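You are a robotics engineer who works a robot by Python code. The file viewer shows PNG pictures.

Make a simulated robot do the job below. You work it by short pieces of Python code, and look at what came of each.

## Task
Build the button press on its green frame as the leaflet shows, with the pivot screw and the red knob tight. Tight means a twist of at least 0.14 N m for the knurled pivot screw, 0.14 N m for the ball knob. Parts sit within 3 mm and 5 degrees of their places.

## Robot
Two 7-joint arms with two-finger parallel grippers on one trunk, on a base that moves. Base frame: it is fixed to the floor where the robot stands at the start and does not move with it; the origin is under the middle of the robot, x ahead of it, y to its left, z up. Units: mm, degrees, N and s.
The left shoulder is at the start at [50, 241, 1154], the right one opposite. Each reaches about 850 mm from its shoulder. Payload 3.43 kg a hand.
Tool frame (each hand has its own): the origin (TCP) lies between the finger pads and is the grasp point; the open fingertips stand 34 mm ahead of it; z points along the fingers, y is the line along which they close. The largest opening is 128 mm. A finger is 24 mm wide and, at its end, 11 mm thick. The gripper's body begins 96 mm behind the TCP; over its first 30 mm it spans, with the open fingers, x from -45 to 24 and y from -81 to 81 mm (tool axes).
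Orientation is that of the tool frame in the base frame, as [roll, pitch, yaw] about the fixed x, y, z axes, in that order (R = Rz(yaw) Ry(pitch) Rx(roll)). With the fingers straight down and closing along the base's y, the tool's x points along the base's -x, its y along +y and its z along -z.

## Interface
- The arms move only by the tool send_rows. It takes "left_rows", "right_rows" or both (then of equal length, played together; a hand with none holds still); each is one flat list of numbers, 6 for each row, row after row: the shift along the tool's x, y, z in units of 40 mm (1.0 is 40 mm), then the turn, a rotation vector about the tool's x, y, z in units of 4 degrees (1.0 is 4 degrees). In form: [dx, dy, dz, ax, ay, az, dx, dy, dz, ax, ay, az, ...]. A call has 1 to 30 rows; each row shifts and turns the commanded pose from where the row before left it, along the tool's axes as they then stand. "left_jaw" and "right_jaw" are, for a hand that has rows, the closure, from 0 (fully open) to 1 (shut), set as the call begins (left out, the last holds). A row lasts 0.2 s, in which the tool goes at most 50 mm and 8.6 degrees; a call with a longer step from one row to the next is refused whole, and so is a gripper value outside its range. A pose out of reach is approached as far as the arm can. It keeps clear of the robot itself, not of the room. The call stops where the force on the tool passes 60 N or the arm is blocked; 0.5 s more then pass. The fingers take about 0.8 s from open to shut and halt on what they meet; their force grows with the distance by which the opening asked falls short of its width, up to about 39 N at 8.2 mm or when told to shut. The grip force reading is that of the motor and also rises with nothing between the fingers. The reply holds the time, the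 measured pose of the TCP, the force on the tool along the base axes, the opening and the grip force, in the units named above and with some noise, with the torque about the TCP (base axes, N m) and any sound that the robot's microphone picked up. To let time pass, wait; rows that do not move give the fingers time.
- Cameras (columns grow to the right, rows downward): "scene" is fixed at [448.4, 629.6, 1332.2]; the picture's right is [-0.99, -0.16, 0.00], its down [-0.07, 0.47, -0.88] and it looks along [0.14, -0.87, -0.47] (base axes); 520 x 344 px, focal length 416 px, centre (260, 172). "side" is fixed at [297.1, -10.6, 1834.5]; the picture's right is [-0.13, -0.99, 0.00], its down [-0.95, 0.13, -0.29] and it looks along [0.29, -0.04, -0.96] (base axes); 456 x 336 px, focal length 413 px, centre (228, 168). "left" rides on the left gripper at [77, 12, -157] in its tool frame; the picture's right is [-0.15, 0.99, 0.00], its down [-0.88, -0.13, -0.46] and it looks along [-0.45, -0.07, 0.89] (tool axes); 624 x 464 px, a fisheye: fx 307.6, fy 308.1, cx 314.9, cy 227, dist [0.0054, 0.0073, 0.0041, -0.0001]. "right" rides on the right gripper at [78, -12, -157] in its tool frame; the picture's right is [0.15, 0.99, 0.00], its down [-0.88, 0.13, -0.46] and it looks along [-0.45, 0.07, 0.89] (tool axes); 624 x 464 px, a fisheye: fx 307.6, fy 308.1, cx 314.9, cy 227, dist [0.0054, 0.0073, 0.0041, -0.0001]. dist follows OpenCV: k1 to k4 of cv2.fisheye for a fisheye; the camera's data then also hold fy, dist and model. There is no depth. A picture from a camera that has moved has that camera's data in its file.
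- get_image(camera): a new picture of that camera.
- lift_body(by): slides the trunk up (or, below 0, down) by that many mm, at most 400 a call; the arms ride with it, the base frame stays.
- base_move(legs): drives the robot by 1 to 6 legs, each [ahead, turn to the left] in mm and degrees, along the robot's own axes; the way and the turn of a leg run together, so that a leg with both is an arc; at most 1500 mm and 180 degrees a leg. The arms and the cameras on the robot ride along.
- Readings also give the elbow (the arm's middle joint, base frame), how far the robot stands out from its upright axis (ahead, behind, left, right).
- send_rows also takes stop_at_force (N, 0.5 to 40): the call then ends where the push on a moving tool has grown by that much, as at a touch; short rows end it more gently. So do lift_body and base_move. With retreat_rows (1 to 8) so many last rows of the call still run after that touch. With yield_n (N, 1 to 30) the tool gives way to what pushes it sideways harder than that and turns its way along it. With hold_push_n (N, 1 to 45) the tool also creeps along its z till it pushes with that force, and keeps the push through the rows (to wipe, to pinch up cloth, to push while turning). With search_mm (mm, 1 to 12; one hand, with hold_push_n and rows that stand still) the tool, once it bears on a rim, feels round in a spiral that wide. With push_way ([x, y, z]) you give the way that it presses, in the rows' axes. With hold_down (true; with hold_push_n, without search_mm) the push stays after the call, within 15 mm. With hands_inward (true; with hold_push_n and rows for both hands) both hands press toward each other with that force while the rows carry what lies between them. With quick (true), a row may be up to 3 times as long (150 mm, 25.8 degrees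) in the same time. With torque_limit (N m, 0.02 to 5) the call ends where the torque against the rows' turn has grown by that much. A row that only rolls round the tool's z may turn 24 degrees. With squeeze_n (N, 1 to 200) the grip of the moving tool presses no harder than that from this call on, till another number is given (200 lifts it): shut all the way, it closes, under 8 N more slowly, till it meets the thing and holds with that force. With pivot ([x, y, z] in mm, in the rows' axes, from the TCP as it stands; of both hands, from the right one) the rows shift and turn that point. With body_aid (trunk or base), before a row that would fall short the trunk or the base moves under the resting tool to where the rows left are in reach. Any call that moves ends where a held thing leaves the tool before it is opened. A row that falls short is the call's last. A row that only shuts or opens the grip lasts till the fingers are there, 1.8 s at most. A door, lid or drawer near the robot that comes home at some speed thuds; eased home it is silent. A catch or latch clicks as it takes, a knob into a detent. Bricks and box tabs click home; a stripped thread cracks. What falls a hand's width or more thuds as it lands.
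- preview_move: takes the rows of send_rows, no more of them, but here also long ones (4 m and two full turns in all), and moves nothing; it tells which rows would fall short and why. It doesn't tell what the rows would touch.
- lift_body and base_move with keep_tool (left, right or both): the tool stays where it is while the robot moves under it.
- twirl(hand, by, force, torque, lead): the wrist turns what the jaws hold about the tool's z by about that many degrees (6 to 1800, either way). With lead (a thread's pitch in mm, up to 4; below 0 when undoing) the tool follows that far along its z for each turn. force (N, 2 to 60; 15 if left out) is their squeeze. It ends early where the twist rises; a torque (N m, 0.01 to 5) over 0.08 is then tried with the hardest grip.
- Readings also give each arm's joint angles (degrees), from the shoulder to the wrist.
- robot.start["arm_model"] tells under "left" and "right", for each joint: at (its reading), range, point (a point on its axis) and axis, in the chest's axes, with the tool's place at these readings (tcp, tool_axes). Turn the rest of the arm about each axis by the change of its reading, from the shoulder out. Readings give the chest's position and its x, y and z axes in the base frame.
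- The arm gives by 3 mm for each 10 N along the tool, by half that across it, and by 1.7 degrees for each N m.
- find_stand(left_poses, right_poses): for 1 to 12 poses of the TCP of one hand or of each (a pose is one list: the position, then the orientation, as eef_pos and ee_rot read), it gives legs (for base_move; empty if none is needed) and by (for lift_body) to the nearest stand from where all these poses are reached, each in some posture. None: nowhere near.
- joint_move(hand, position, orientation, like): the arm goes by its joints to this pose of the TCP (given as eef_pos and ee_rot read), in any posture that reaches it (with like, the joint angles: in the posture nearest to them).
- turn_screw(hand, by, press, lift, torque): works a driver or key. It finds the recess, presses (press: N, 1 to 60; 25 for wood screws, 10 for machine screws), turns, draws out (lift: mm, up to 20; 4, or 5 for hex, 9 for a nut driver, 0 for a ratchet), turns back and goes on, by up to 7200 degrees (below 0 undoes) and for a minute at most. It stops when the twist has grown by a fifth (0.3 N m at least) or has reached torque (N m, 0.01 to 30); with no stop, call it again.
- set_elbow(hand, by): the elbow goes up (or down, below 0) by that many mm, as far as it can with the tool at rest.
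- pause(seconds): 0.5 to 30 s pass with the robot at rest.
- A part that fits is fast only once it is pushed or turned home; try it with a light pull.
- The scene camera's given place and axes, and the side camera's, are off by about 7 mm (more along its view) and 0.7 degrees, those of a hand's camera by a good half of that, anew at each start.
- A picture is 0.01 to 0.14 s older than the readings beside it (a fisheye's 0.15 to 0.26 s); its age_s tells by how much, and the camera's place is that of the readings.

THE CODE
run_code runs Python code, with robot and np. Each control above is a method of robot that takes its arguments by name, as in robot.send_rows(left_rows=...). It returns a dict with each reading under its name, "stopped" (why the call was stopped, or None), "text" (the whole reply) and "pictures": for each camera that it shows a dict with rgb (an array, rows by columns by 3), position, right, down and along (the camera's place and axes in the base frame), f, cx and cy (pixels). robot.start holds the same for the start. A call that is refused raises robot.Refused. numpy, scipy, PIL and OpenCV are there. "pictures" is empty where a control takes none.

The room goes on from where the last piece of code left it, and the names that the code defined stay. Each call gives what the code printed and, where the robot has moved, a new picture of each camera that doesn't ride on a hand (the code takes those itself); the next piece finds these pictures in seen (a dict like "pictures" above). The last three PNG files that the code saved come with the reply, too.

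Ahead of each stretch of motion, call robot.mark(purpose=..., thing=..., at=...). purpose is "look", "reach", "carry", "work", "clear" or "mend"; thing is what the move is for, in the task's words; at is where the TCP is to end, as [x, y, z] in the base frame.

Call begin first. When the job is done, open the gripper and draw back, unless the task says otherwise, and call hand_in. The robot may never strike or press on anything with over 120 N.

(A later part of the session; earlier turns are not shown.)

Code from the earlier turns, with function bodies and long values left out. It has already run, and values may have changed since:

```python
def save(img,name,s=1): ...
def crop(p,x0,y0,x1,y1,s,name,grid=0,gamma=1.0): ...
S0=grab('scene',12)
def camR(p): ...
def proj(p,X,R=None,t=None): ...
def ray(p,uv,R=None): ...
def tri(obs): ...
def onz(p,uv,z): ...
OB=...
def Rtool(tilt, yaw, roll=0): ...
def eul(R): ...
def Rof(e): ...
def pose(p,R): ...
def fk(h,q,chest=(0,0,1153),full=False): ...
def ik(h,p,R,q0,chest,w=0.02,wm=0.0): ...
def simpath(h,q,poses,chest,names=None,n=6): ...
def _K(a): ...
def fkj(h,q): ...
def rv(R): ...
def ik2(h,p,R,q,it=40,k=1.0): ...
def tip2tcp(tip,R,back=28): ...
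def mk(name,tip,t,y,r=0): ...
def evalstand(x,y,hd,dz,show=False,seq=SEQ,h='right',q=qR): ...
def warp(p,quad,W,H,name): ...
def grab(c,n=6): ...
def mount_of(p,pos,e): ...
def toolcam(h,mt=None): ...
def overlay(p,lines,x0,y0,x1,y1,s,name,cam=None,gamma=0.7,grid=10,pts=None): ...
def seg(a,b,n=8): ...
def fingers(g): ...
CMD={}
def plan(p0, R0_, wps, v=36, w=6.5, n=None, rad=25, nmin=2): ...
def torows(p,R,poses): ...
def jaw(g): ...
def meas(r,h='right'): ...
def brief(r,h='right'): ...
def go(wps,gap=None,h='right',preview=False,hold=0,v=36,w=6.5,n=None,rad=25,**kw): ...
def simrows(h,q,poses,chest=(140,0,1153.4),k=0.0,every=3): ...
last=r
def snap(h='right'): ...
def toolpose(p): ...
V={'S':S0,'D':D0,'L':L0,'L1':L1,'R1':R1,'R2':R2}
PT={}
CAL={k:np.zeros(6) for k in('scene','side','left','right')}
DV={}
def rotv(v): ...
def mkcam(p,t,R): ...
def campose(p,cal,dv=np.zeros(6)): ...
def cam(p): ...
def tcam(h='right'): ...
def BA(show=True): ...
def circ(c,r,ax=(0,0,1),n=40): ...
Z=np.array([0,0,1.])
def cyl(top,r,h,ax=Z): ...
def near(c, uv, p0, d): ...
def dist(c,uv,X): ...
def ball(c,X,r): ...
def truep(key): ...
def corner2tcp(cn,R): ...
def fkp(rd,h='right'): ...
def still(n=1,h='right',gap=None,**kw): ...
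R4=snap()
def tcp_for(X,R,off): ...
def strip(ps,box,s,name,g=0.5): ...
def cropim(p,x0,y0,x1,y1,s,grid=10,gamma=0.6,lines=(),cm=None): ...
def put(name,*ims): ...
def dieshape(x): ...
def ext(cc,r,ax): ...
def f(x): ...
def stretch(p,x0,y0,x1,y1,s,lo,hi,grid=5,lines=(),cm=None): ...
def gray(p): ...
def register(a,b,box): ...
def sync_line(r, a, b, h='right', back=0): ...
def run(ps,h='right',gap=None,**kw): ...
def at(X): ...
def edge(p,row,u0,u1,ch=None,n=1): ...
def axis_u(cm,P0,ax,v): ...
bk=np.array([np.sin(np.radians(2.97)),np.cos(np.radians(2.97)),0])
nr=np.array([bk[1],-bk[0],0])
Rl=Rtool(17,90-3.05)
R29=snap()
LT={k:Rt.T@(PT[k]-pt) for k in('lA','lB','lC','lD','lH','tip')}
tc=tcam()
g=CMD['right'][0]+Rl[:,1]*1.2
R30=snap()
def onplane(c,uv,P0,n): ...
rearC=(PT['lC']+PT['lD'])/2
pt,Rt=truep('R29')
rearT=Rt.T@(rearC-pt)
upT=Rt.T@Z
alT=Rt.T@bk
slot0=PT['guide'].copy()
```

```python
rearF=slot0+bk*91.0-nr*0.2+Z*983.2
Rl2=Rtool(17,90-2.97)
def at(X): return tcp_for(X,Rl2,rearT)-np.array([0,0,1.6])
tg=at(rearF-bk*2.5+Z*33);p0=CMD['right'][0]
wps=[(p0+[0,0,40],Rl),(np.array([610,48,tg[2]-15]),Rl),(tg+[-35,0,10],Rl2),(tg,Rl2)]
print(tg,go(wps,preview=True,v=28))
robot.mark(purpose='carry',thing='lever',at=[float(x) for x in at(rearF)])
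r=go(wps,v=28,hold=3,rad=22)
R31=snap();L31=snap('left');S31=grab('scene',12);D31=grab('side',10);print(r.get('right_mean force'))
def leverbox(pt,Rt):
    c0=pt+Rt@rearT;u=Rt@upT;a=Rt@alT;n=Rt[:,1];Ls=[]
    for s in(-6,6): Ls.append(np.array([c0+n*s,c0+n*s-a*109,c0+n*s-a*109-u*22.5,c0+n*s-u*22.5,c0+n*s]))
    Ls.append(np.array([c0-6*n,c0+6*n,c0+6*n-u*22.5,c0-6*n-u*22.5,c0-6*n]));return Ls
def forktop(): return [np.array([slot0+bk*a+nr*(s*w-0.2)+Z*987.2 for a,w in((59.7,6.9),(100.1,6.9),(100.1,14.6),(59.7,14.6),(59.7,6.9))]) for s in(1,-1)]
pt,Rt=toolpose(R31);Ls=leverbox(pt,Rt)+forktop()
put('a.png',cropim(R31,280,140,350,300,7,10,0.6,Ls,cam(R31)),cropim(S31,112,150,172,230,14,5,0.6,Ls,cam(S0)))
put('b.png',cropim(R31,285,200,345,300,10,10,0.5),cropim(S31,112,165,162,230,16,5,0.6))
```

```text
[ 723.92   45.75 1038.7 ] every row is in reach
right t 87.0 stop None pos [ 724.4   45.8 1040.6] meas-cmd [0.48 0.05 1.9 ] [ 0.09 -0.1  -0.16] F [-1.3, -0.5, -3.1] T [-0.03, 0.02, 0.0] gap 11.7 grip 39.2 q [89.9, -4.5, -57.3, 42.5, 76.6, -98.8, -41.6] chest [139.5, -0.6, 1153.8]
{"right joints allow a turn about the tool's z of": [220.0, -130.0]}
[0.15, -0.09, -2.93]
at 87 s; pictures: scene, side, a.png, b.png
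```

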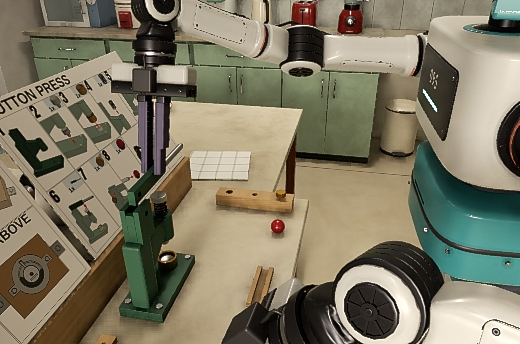

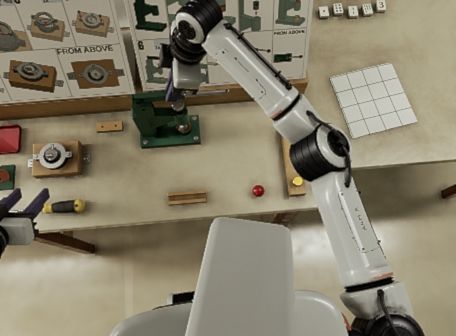

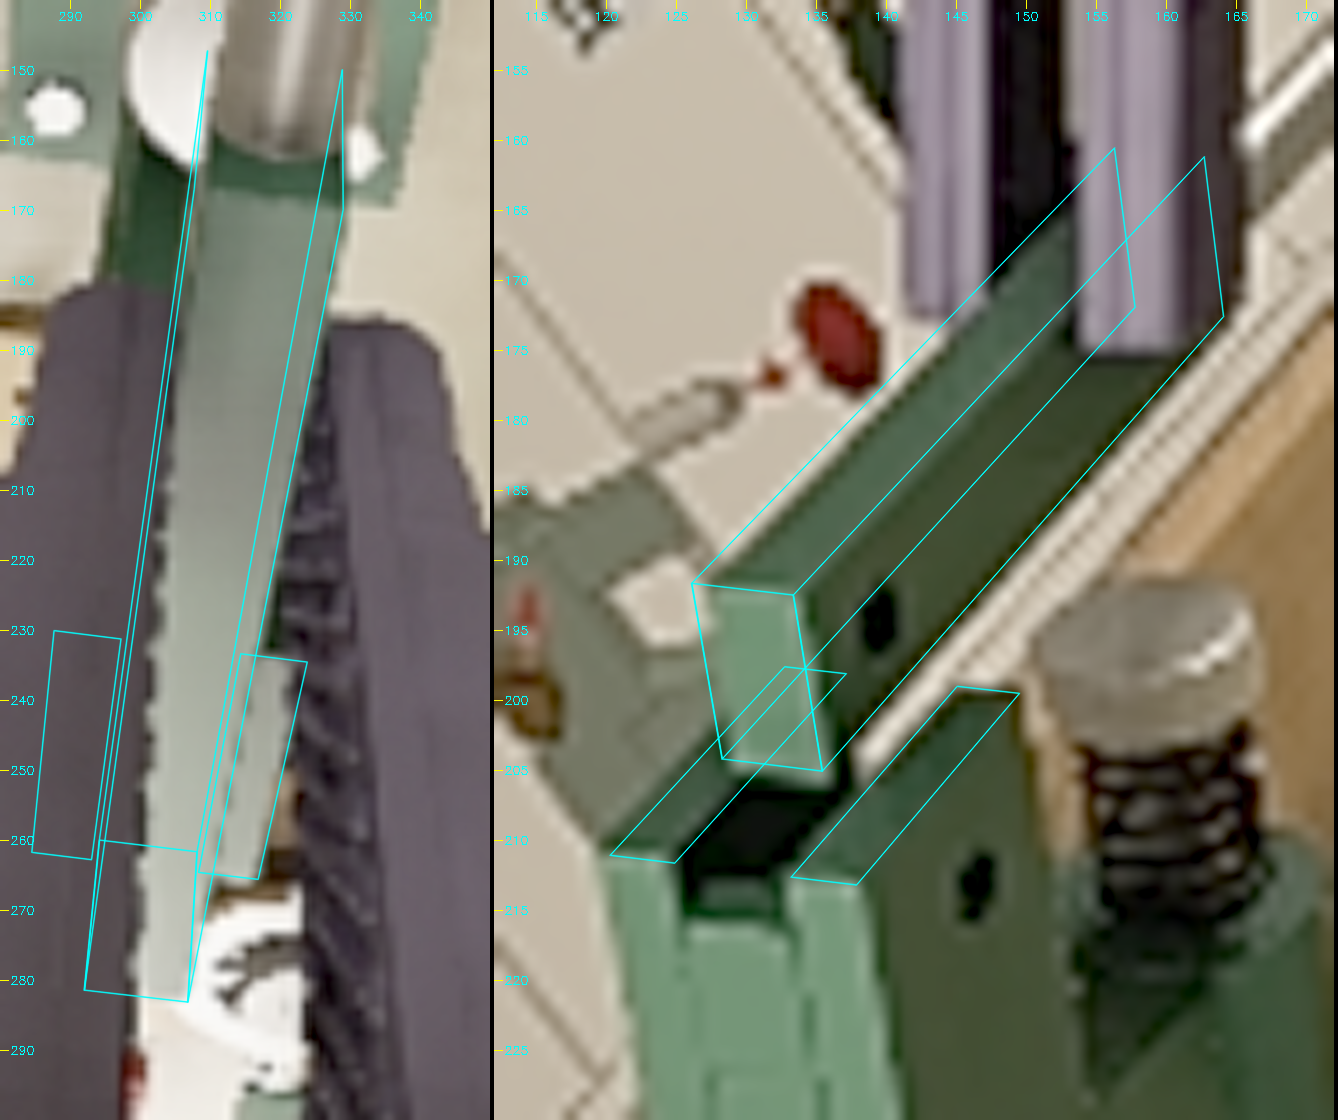

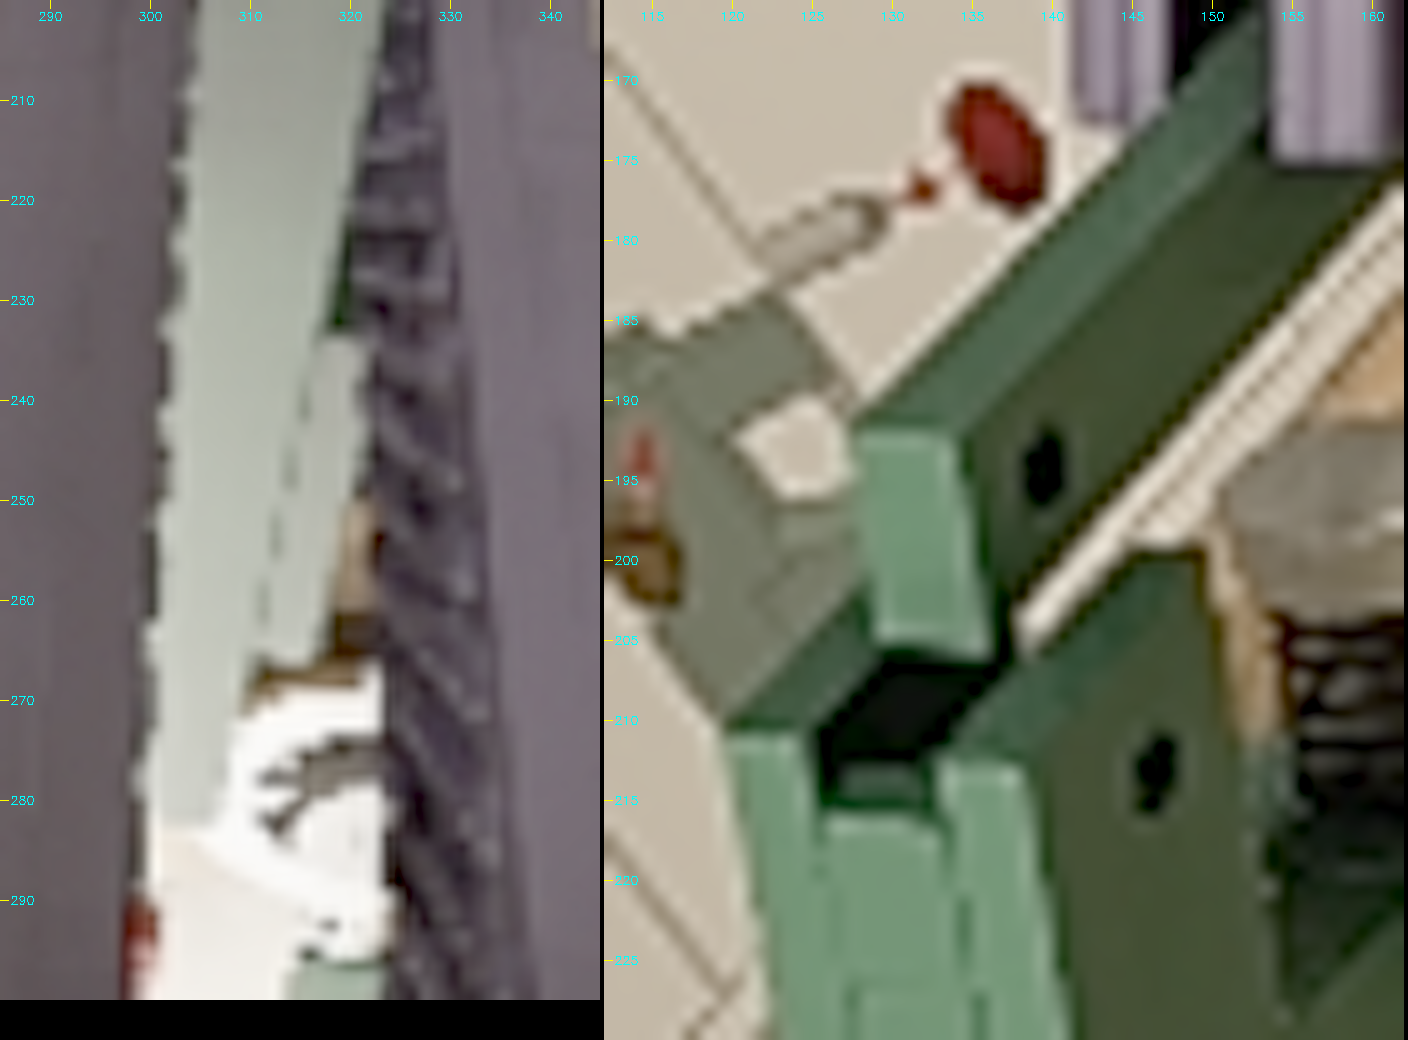

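```python
V['R31']=R31;R31['wc']=0.5;R31['cmd']=(R31['cmd'][0]+[0,0,1.5],None);R31.pop('tp',None)
OB['R31']=dict(bNL=(330.7,161.7),fk2=(316.7,266.2),cNL=(336.3,169.6));BA(False)
pt,Rt=truep('R31');slot0=PT['guide'].copy();slot0[2]=0;cs=cam(S0)
def fr(X): d=np.array(X)-slot0;return np.array([d@nr,d@bk,d[2]])
print('model rear top',fr(pt+Rt@rearT),'front',fr(pt+Rt@(rearT-109*alT)),DV['R31'],pt-CMD['right'][0])
for v in(194,197,200,203):
    a=edge(S31,v,125,131,n=0);b=edge(S31,v,132,138,n=0)
    print('lever',v,[fr(onplane(cs,(u,v+.5),slot0+bk*88.5,bk))[[0,2]] for u in(a,b)])
for v in(213,217,221,225,230,235):
    u0=int(proj(cs,onplane(cs,(129,v),slot0+bk*100.1,bk))[0,0]);a=edge(S31,v,117,126 if v>220 else 123,n=0);b=edge(S31,v,136,144,n=0)
    print('fork outer',v,[fr(onplane(cs,(u,v+.5),slot0+bk*100.1,bk))[[0,2]] for u in(a,b)])
print('rear top edge from scene',fr(onplane(cs,(130.8,191.9),slot0+bk*88.5,bk)),'hole',fr(onplane(cs,(139.5,194.3),slot0-nr*7,nr)),'fork hole',fr(onplane(cs,(146.5,213.3),slot0-nr*14.8,nr)))
Ls=leverbox(pt,Rt)+forktop()
put('a.png',cropim(R31,295,220,335,290,14,5,0.8,Ls,cam(R31)),cropim(R31,295,220,335,290,14,5,1.6))
```

```text
model rear top [  -0.55   88.08 1016.06] front [  -0.26  -20.92 1016.02] [-0.3  -0.11 -0.4   0.01  0.03  0.01] [-0.46 -0.28  1.28]
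lever 194 [array([   4.6 , 1011.15]), array([  -6.44, 1012.47])]
lever 197 [array([   4.62, 1005.8 ]), array([  -7.31, 1007.25])]
lever 200 [array([   3.92, 1000.49]), array([  -6.41, 1001.77])]
lever 203 [array([  4.66, 994.97]), array([-10.61, 996.89])]
fork outer 213 [array([ 15.93, 982.57]), array([-14.85, 986.66])]
fork outer 217 [array([ 16.31, 975.13]), array([-15.43, 979.44])]
fork outer 221 [array([ 16.71, 967.61]), array([-15.53, 972.07])]
fork outer 225 [array([ 16.32, 960.11]), array([-14.79, 964.51])]
fork outer 230 [array([ 20.04, 950.02]), array([-15.04, 955.11])]
fork outer 235 [array([ 26.88, 939.3 ]), array([-15.35, 945.59])]
rear top edge from scene [  -1.85   88.5  1016.51] hole [  -7.     73.83 1004.29] fork hole [-14.8   75.48 971.04]
at 87 s; pictures: a.png
```

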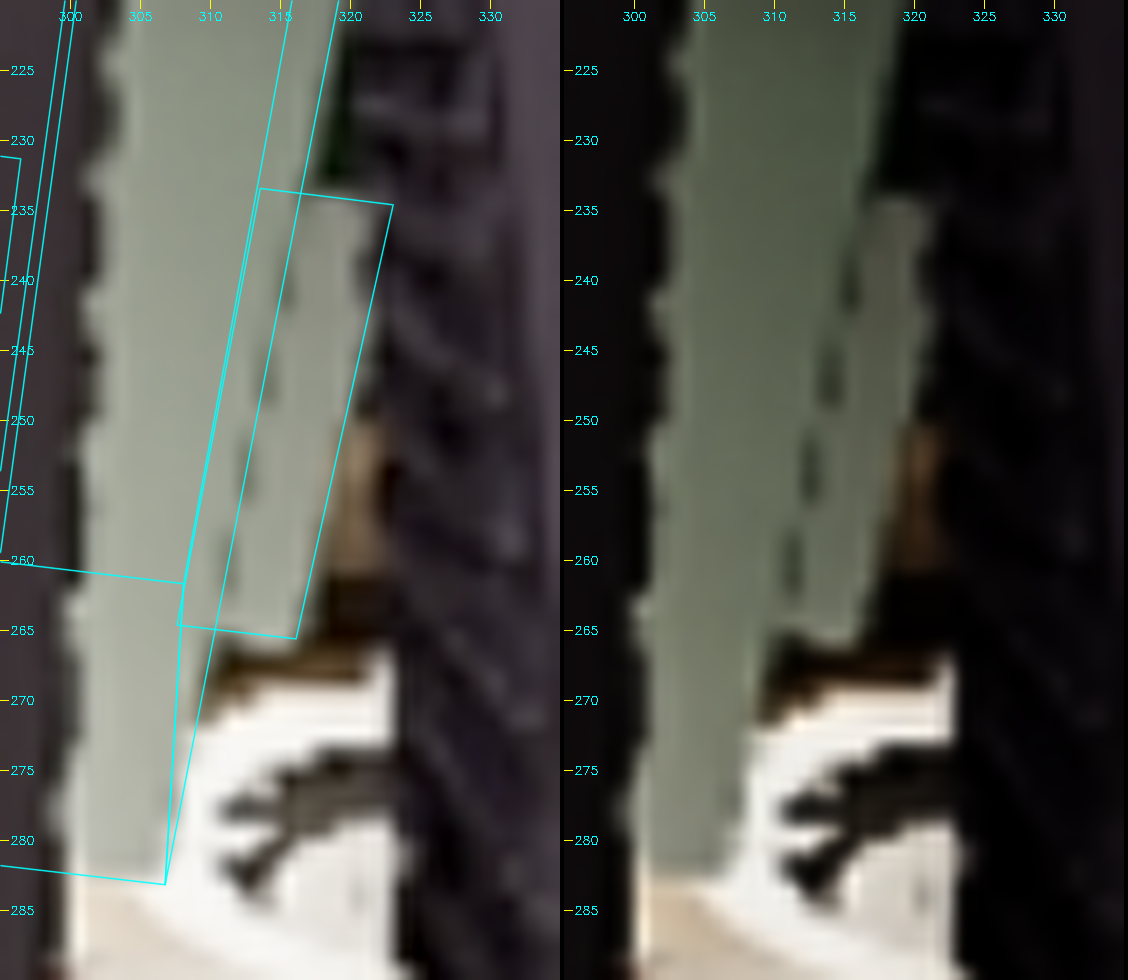

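```python
a=CMD['right'][0]+nr*0.3+bk*0.5-[0,0,2];b=a-[0,0,29.8]
r=run([(a,Rl2)]+[(a+(b-a)*k/7,Rl2) for k in range(1,8)]+[(b,Rl2)]*2,stop_at_force=3)
if r['stopped']: sync_line(r,a,b,back=1.3)
print('sank',a[2]-CMD['right'][0][2],r.get('right_mean force'))
R32=snap();S32=grab('scene',12)
pt,Rt=toolpose(R32);print(fr(pt+Rt@rearT))
put('a.png',cropim(R32,280,110,360,300,6,10,0.7),cropim(S32,112,165,182,230,14,5,0.6))
```

```text
right t 89.2 stop None pos [ 724.7   46.1 1006.6] meas-cmd [ 0.45 -0.14 -0.3 ] [ 0.1  -0.01 -0.13] F [-0.2, 0.8, -3.4] T [-0.05, -0.03, 0.04] gap 11.7 grip 39.6 q [86.2, -3.6, -58.1, 44.9, 75.2, -96.5, -41.4] chest [139.5, -0.5, 1153.8]
{"right joints allow a turn about the tool's z of": [220.0, -130.0]}
sank 29.799999999999955 [-0.04, 0.05, -3.47]
[ -0.04  88.77 983.37]
at 89 s; pictures: scene, side, a.png
```

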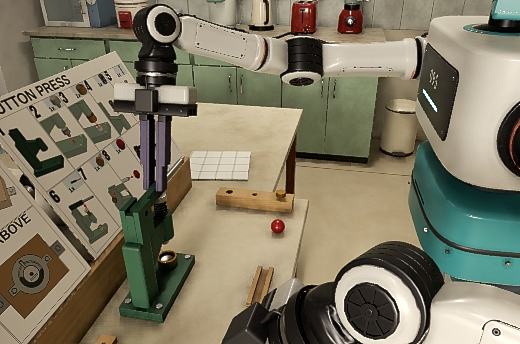

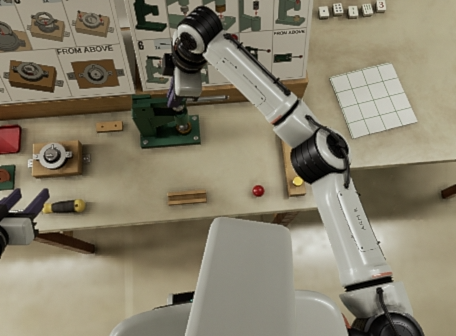

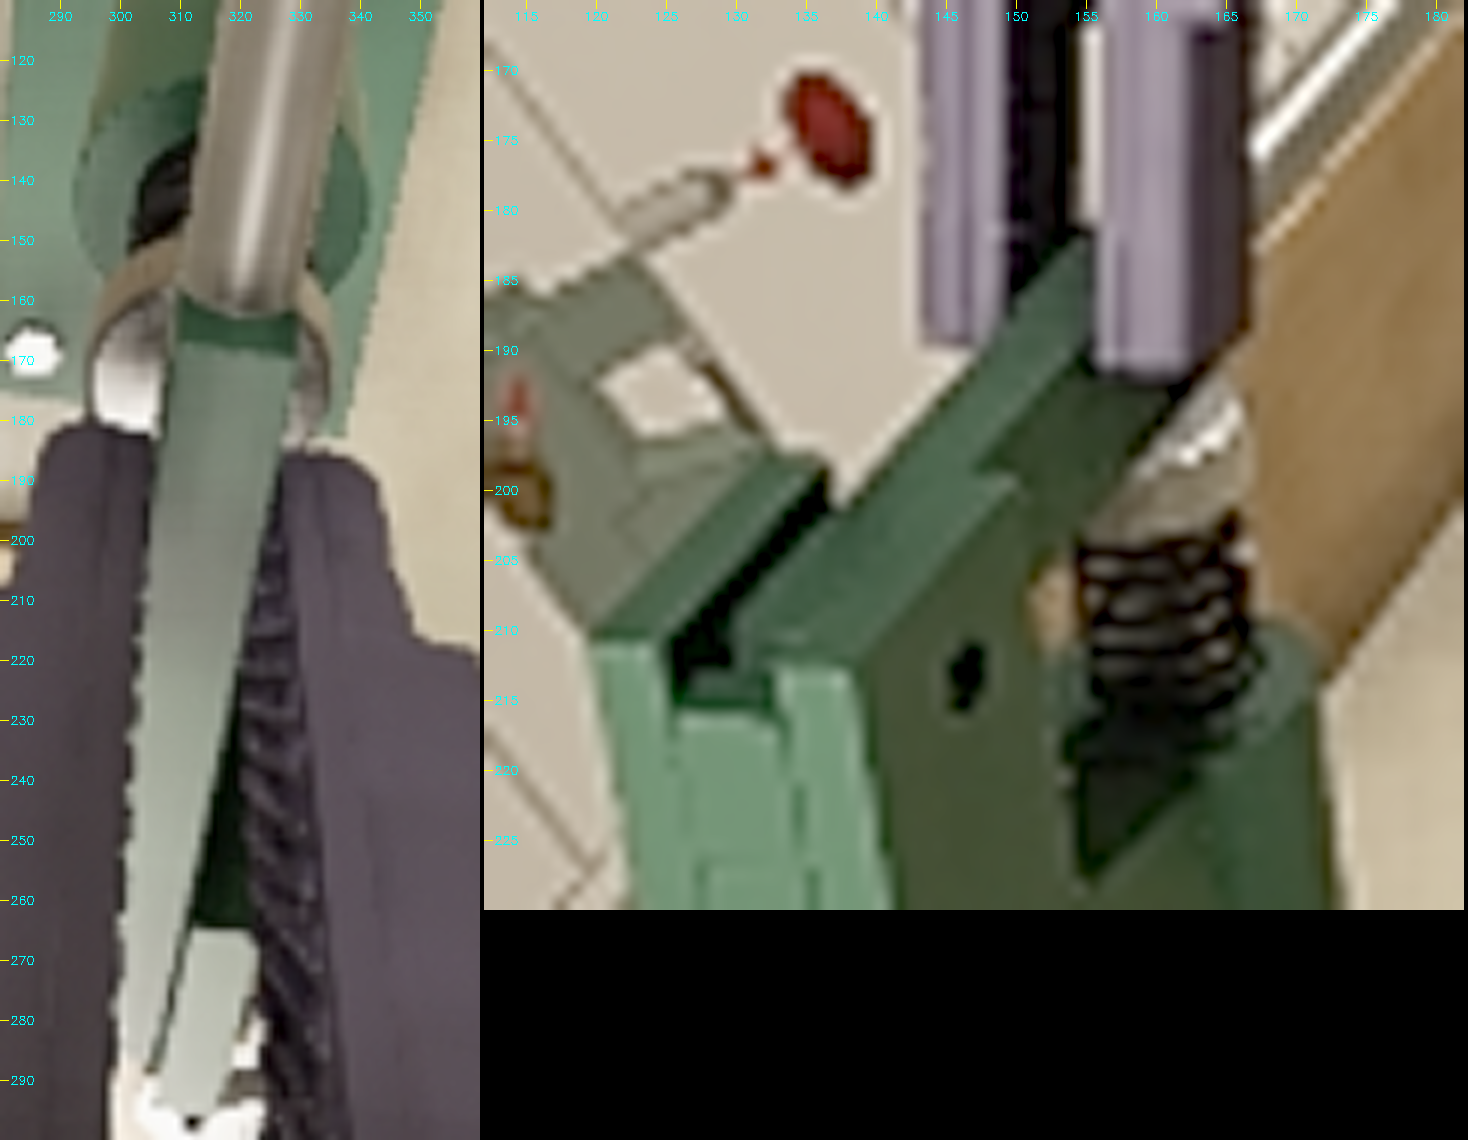

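```python
a=CMD['right'][0];b=a+bk*4.8
r=run([(a+(b-a)*k/5,Rl2) for k in range(1,6)]+[(b,Rl2)]*2,stop_at_force=2.5)
if r['stopped']: sync_line(r,a,b)
print('went',(CMD['right'][0]-a)@bk,r.get('right_mean force'))
R33=snap();S33=grab('scene',12)
print('fork',register(R32,R33,(312,255,324,275)),'bolt',register(R32,R33,(276,160,293,180)),'lever',register(R32,R33,(308,152,330,180)))
V['R33']=R33;R33['wc']=0.3;OB['R33']={}
put('a.png',cropim(R33,275,150,345,305,7,10,0.7),cropim(S33,112,185,162,230,18,5,0.6))
```

```text
right t 90.9 stop stopped in row 6 (right hand): the force on the tool changed by as much as was asked; the commanded pose now lies on the row's line, as far along as the tool got pos [ 724.4   48.7 1007.7] meas-cmd [-0.1  -2.33  0.8 ] [-0.01 -0.1  -0.16] F [-0.5, -1.1, -2.4] T [-0.03, 0.02, -0.02] gap 11.7 grip 38.6 q [86.3, -4.2, -58.1, 44.2, 75.0, -96.4, -41.6] chest [139.4, -0.7, 1153.8]
{"right joints allow a turn about the tool's z of": [220.0, -130.0], 'stopped in row 6 (right hand)': "the force on the tool changed by as much as was asked; the commanded pose now lies on the row's line, as far along as the tool got"}
went 2.466914107441901 None
fork [-0.28 -2.73] bolt [ 0.36 -1.84] lever [ 0.05 -0.11]
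at 91 s; pictures: scene, side, a.png
```

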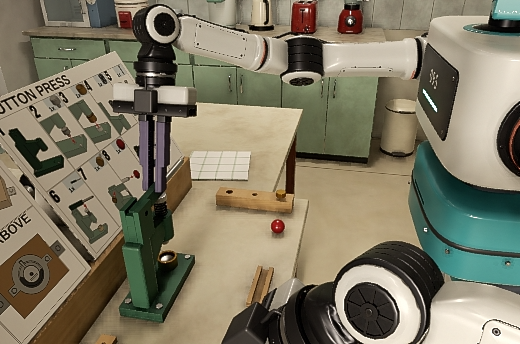

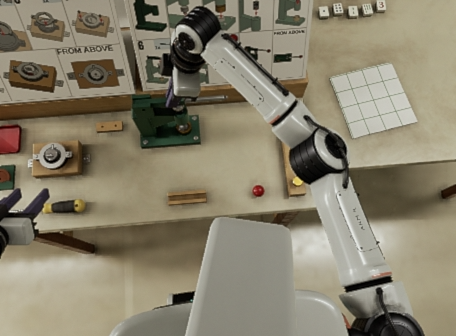

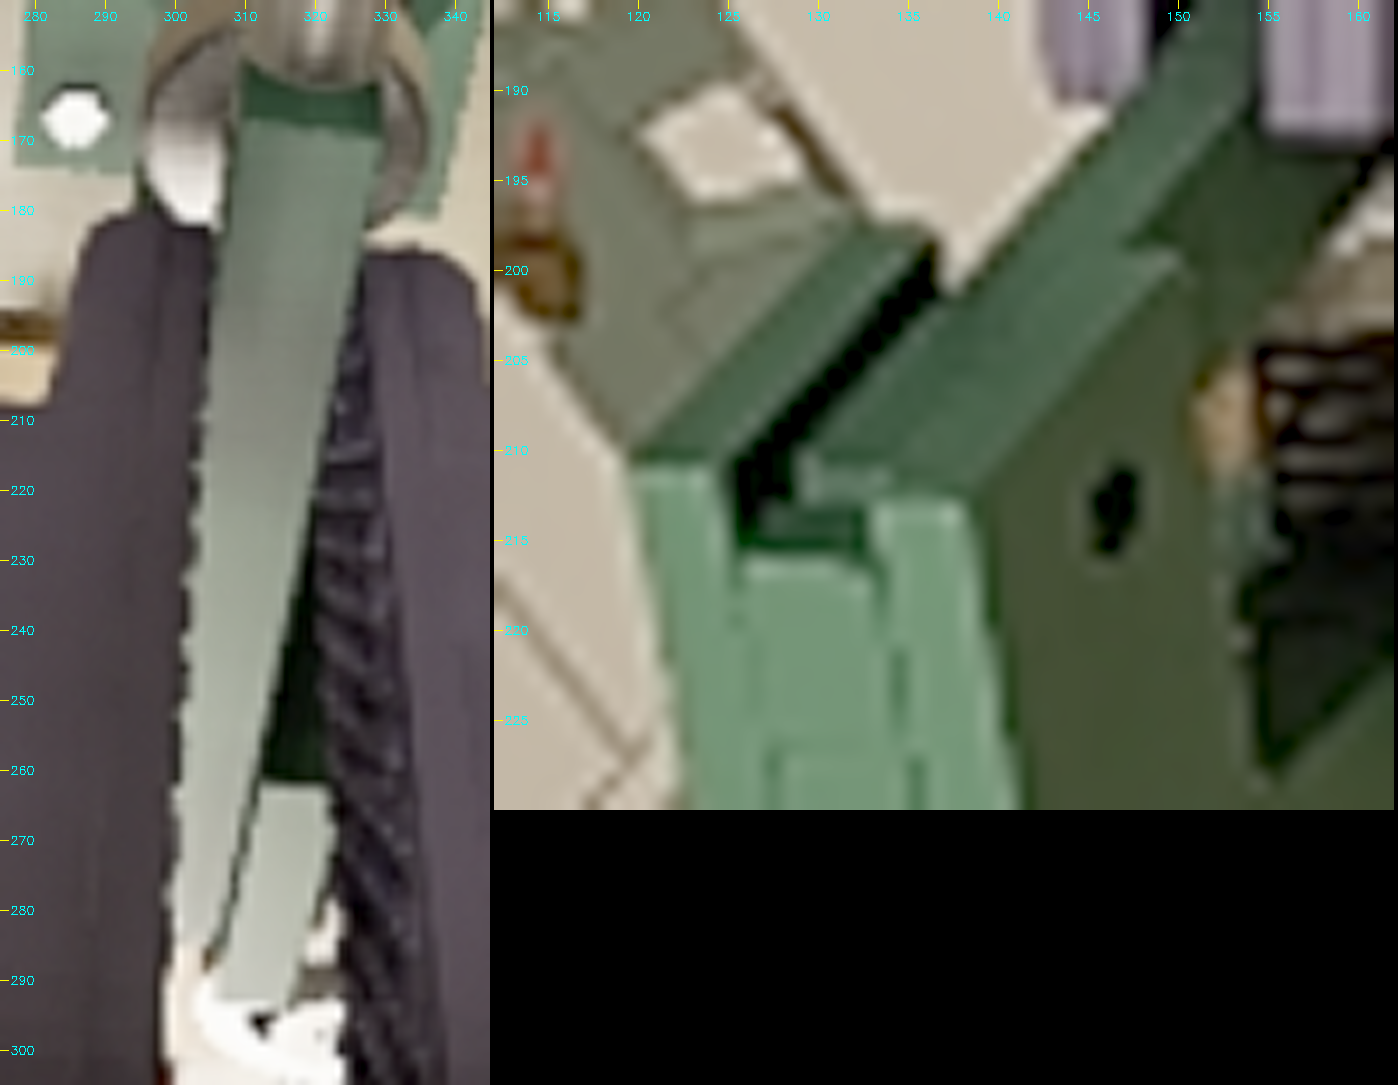

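```python
a=CMD['right'][0]-bk*0.55;b=a-[0,0,3.2]
r=run([(a,Rl2)]+[(a+(b-a)*k/4,Rl2) for k in range(1,5)]+[(b,Rl2)]*2,stop_at_force=3)
if r['stopped']: sync_line(r,a,b)
print('sank',a[2]-CMD['right'][0][2],r.get('right_mean force'))
R34=snap();S34=grab('scene',12)
print('fork',register(R33,R34,(312,252,324,272)),'bolt',register(R33,R34,(276,158,293,178)),'lever',register(R33,R34,(308,152,330,180)),'rear',register(R33,R34,(298,275,305,290)))
put('a.png',cropim(R34,275,150,345,305,7,10,0.7),cropim(S34,112,175,172,230,16,5,0.6))
```

```text
right t 92.4 stop stopped in row 5 (right hand): the force on the tool changed by as much as was asked; the commanded pose now lies on the row's line, as far along as the tool got pos [ 724.4   48.7 1007.5] meas-cmd [0.05 0.55 3.8 ] [ 0.2  -0.01 -0.03] F [0.6, -1.0, -2.6] T [-0.02, -0.03, 0.02] gap 11.7 grip 39.5 q [86.3, -4.2, -58.0, 44.1, 75.0, -96.4, -41.6] chest [139.4, -0.6, 1153.8]
{"right joints allow a turn about the tool's z of": [220.0, -130.0], 'stopped in row 5 (right hand)': "the force on the tool changed by as much as was asked; the commanded pose now lies on the row's line, as far along as the tool got"}
sank -0.595139377430769 None
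fork [0.07 0.09] bolt [ 0.03 -0.1 ] lever [-0.    0.09] rear [ 0.03 -0.15]
at 92 s; pictures: scene, side, a.png
```

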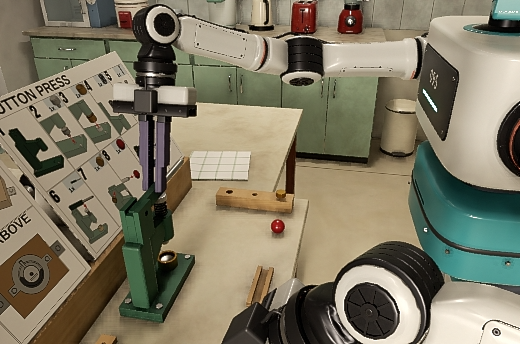

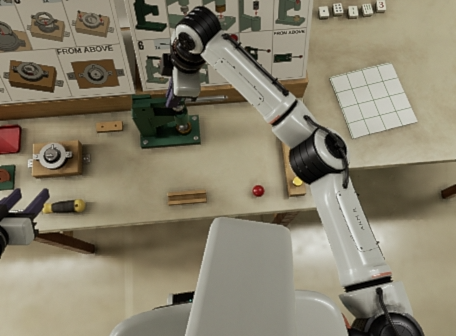

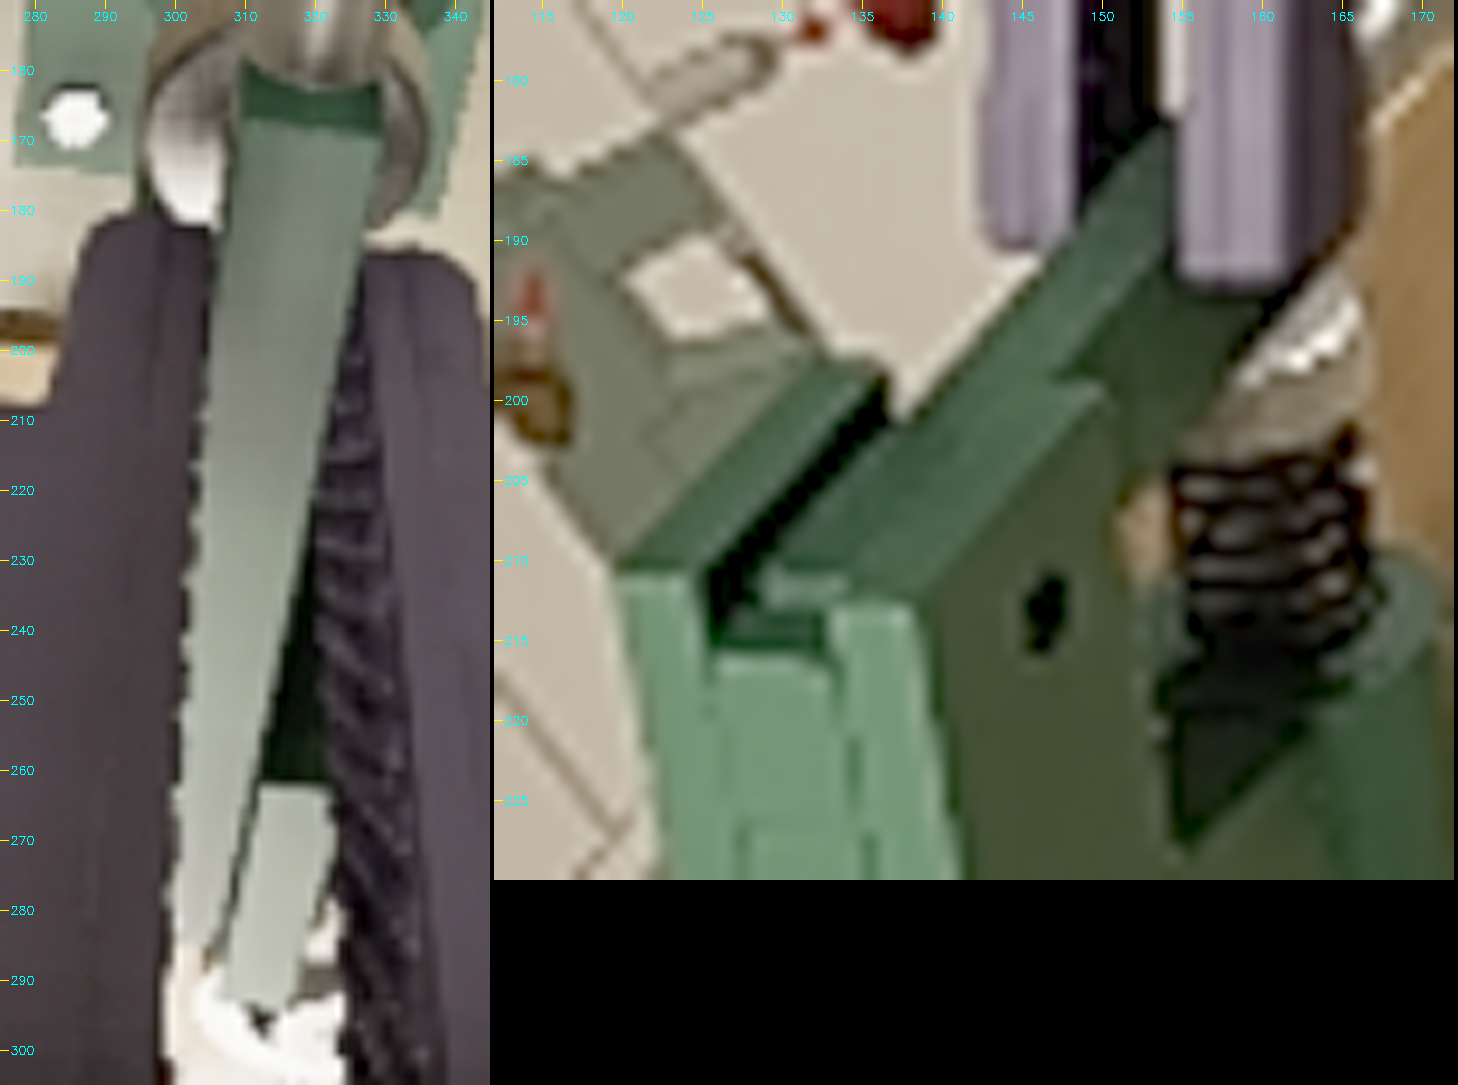

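```python
CMD['right']=(np.array([724.35,48.3,1006.4]),Rl2)
Rsc=Rtool(0,0);gSc=PT['screw']+[0,0,34-9];p0=CMD['right'][0]
wpsA=[(p0-Rl2[:,2]*28,Rl2),(p0+[-70,-50,30],Rtool(15,70)),(gSc+[15,30,90],Rtool(2,8)),(gSc+[0,0,32],Rsc)]
print(go(wpsA,preview=True,v=34))
Rh=Rtool(90,-2.97);piv=PT['piv'];pre=piv-nr*(10+30+1.5+34)
for mid in([(gSc+[0,0,60],Rsc),(np.array([600,-60,940]),Rtool(50,10)),(pre+[0,-25,0],Rtool(86,0)),(pre,Rh),(pre+nr*40,Rh)],):
    ps=plan(p0,Rl2,wpsA,v=110,w=22)+[(gSc,Rsc)]+plan(gSc,Rsc,mid,v=45,w=12)
    print(len(ps),robot.preview_move(right_rows=torows(p0,Rl2,ps))['text']);simrows('right',last['right_joint angles'],ps,k=0.3,every=2)
```

```text
every row is in reach
21 every row is in reach
0 e0.0 m17 [ 88.  -3. -58.  46.  76. -98. -40.] elb [ 499. -209. 1152.] wr [ 717.  -28. 1252.]
2 e0.0 m7 [  77.   20.  -56.   93.   77. -108.   13.] elb [ 483. -329. 1098.] wr [ 603.  -94. 1242.]
4 e0.0 m3 [  66.   40.  -55.  115.   78. -112.   53.] elb [ 421. -428. 1062.] wr [ 547. -183. 1183.]
6 e0.0 m10 [  57.   50.  -57.  118.   74. -105.   60.] elb [ 374. -467. 1046.] wr [ 535. -224. 1117.]
8 e0.0 m14 [  56.   51.  -60.  118.   72. -101.   60.] elb [ 369. -469. 1042.] wr [ 535. -224. 1095.]
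10 e0.0 m11 [  62.   49.  -59.  123.   73. -104.   64.] elb [ 388. -462. 1061.] wr [ 516. -205. 1147.]
12 e0.0 m12 [ 64.  40. -67. 132.  48. -98.  73.] elb [ 416. -428. 1050.] wr [ 457. -141. 1132.]
14 e0.0 m13 [ 63.  28. -81. 131.  16. -97.  80.] elb [ 444. -370. 1030.] wr [ 417.  -76. 1085.]
16 e0.0 m11 [  63.    8.  -93.  115.  -10. -104.   88.] elb [ 466. -267. 1013.] wr [ 399.   25. 1032.]
18 e0.0 m10 [  62.  -11. -100.   88.  -26. -105.   95.] elb [ 453. -164. 1008.] wr [406. 131. 976.]
20 e0.0 m12 [ 62. -11. -98.  81. -26. -99.  96.] elb [ 454. -160. 1011.] wr [442. 137. 972.]
at 92 s; pictures: scene, side
```

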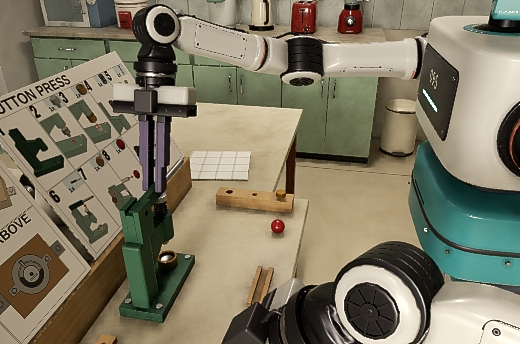

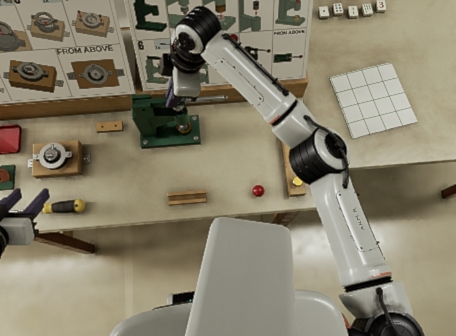

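```python
wpsA=[(p0-Rl2[:,2]*38,Rl2),(p0+[-70,-55,36],Rtool(15,70)),(gSc+[15,30,90],Rtool(2,8)),(gSc+[0,0,30],Rsc)]
print(go(wpsA,preview=True,v=34,rad=14))
robot.mark(purpose='clear',thing='lever',at=[float(x) for x in wpsA[0][0]])
r=still(1,gap=42)
S35=grab('scene',8)
robot.mark(purpose='reach',thing='pivot screw',at=[float(x) for x in gSc])
r=go(wpsA,v=34,hold=2,rad=14)
R36=snap();S36=grab('scene',12);D36=grab('side',12);c=cam(R36)
put('a.png',cropim(R36,260,130,380,260,7,10,0.6,cyl(PT['screw'],12.3,10),c),cropim(R36,380,120,520,260,6,10,0.6,ball(c,PT['ball'],15.8),c))
put('b.png',cropim(S36,112,145,202,230,10,5,0.6),cropim(D36,125,80,225,125,9,5,0.6))
```

```text
every row is in reach
right t 93.1 stop None pos [ 724.4   48.9 1007.8] meas-cmd [0.05 0.6  1.4 ] [ 0.2  -0.01 -0.03] F [-0.2, 0.4, -0.5] T [0.04, -0.01, -0.02] gap 41.4 grip 0.1 q [86.3, -4.2, -58.0, 44.1, 75.0, -96.3, -41.6] chest [139.2, -0.6, 1153.9]
{"right joints allow a turn about the tool's z of": [220.0, -130.0]}
right t 97.2 stop None pos [ 534.4 -223.8  881. ] meas-cmd [-0.79  0.31  2.26] [ 0.2 -0.1 -0.1] F [0.1, 0.4, 0.1] T [0.01, 0.02, 0.01] gap 41.4 grip 0.1 q [69.6, 53.9, -74.2, 118.5, 79.0, -94.5, 62.5] chest [139.8, 1.8, 1157.5]
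{"right joints allow a turn about the tool's z of": [110.0, -230.0]}
at 97 s; pictures: scene, side, a.png, b.png
```

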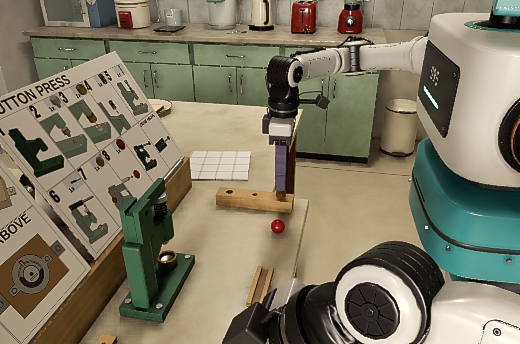

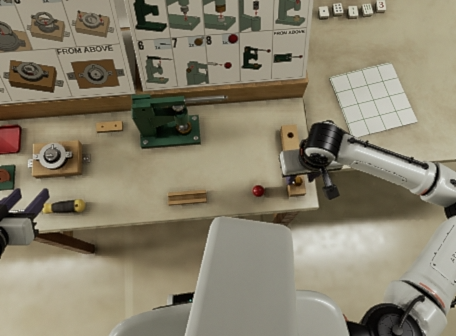

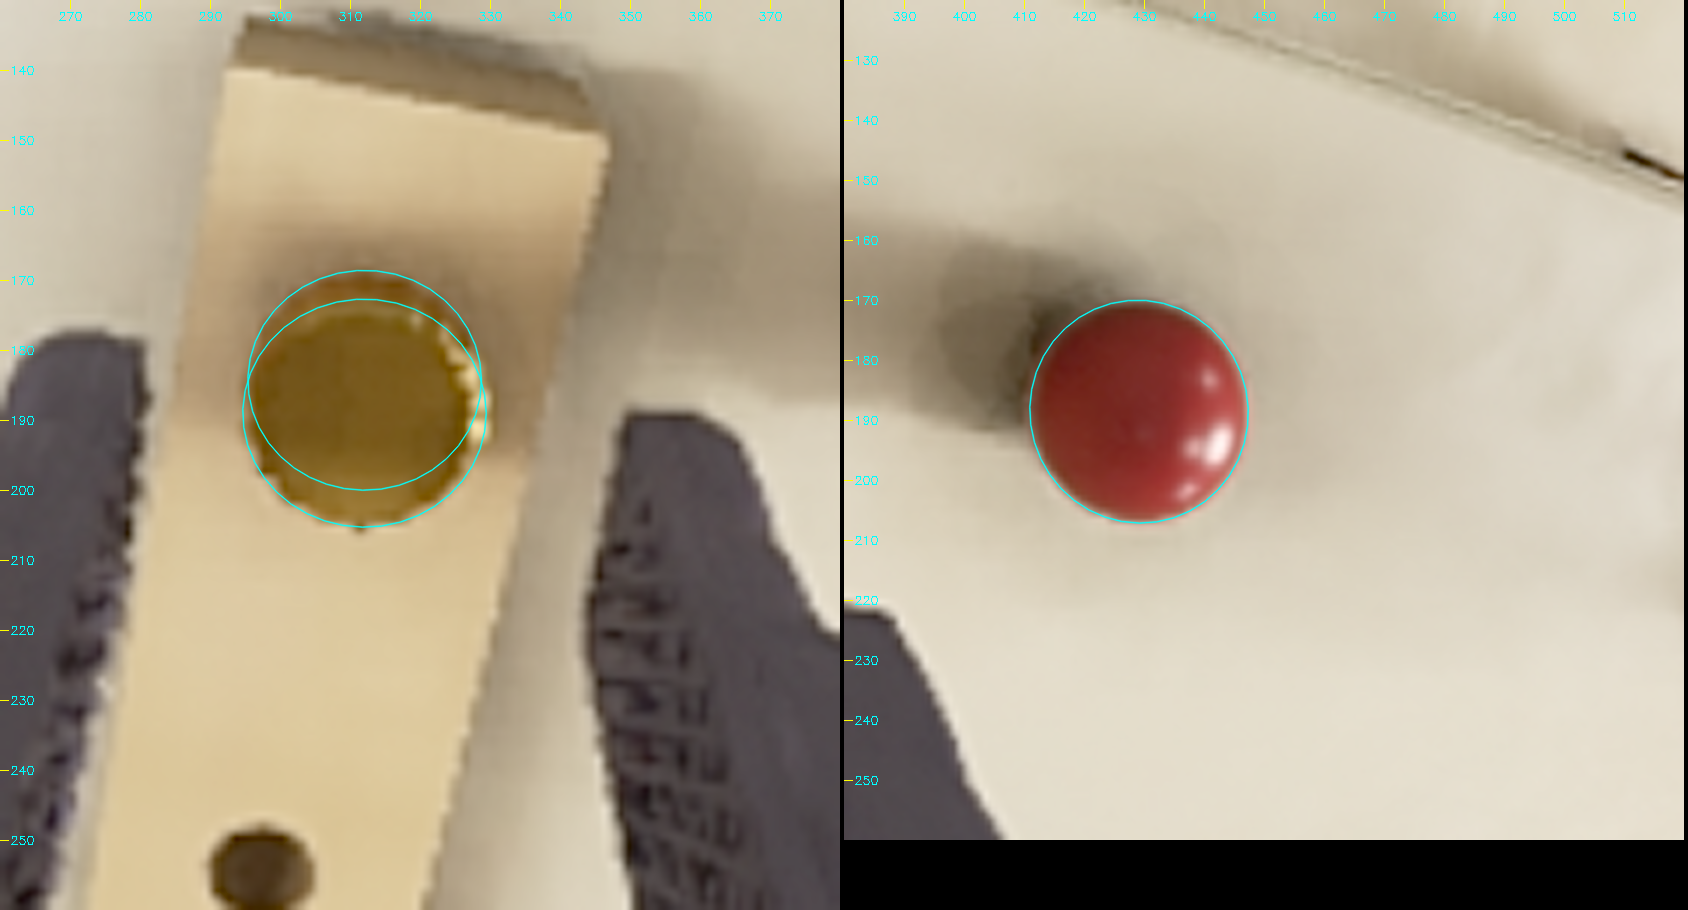

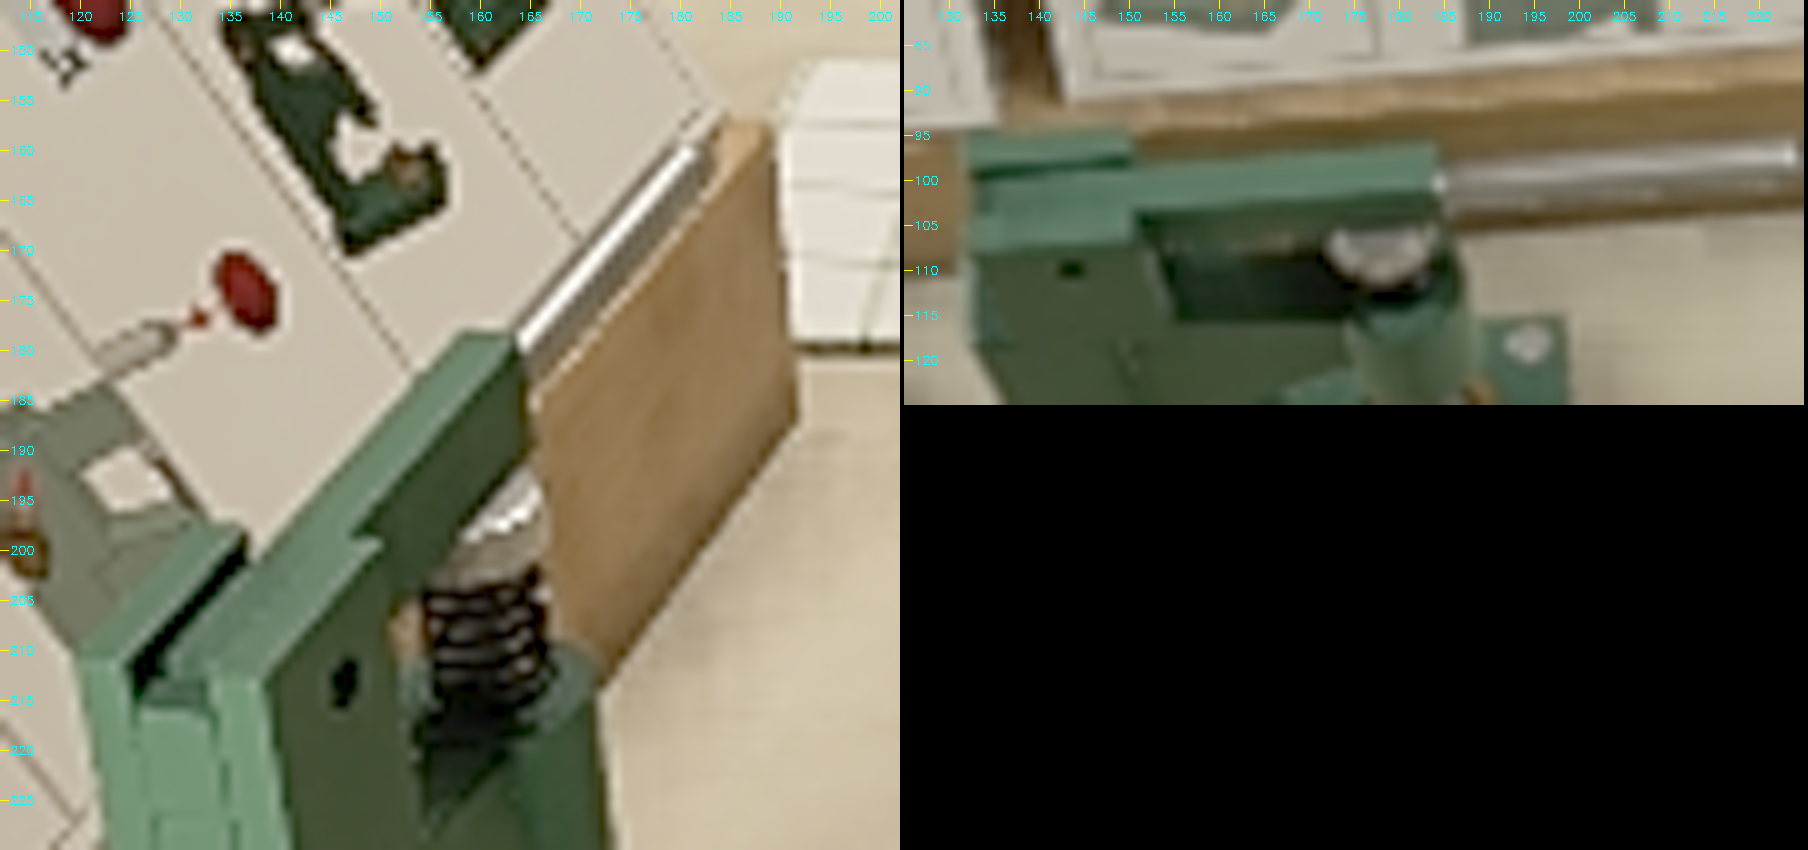

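```python
V['R36']=R36;R36['wc']=0.4;R36['cmd']=(R36['cmd'][0]+[0,0,1.3],None);R36.pop('tp',None);OB['R36']=dict(screw=(312,189.4),ball=(429.2,188.8));BA(False)
pt,Rt=truep('R36');off=pt-CMD['right'][0];print(off,PT['screw'],Rt.T@(PT['screw']-pt),CAL['right'])
for k,v0 in(('R2',53.5),('R4',108.0)):
    print(k,[(t,round(proj(cam(V[k]),circ(PT['screw']-t*Z,12.3,n=200))[:,1].min(),1)) for t in(9,10,11)])
gSc=PT['screw']-Rt[:,2]*(34-8.3)-off
r=go([(gSc,Rsc)],v=14,hold=2,gap=34)
R37=snap();c=cam(R37);S37=grab('scene',10)
put('a.png',cropim(R37,265,150,365,260,8,10,0.6,cyl(PT['screw'],12.3,10),c),cropim(S37,262,170,302,215,16,5,0.6),cropim(R4,300,95,370,165,8,5,0.6))
```

```text
[-0.77  0.31  1.27] [ 535.2  -224.12  823.75] [-0.66 -0.36 56.27] [-3.6   1.6   8.54 -0.18  0.05  0.38]
R2 [(9, np.float64(54.1)), (10, np.float64(52.8)), (11, np.float64(51.6))]
R4 [(9, np.float64(109.5)), (10, np.float64(107.7)), (11, np.float64(105.9))]
right t 98.5 stop None pos [ 534.8 -224.4  849. ] meas-cmd [-1.11  0.05  0.83] [ 0.2 -0.1  0. ] F [-0.4, 0.7, -0.1] T [-0.01, 0.0, 0.02] gap 34.4 grip 0.0 q [66.2, 53.6, -76.0, 117.1, 75.1, -91.2, 61.6] chest [139.8, 1.7, 1157.5]
{"right joints allow a turn about the tool's z of": [110.0, -230.0]}
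at 99 s; pictures: scene, side
```

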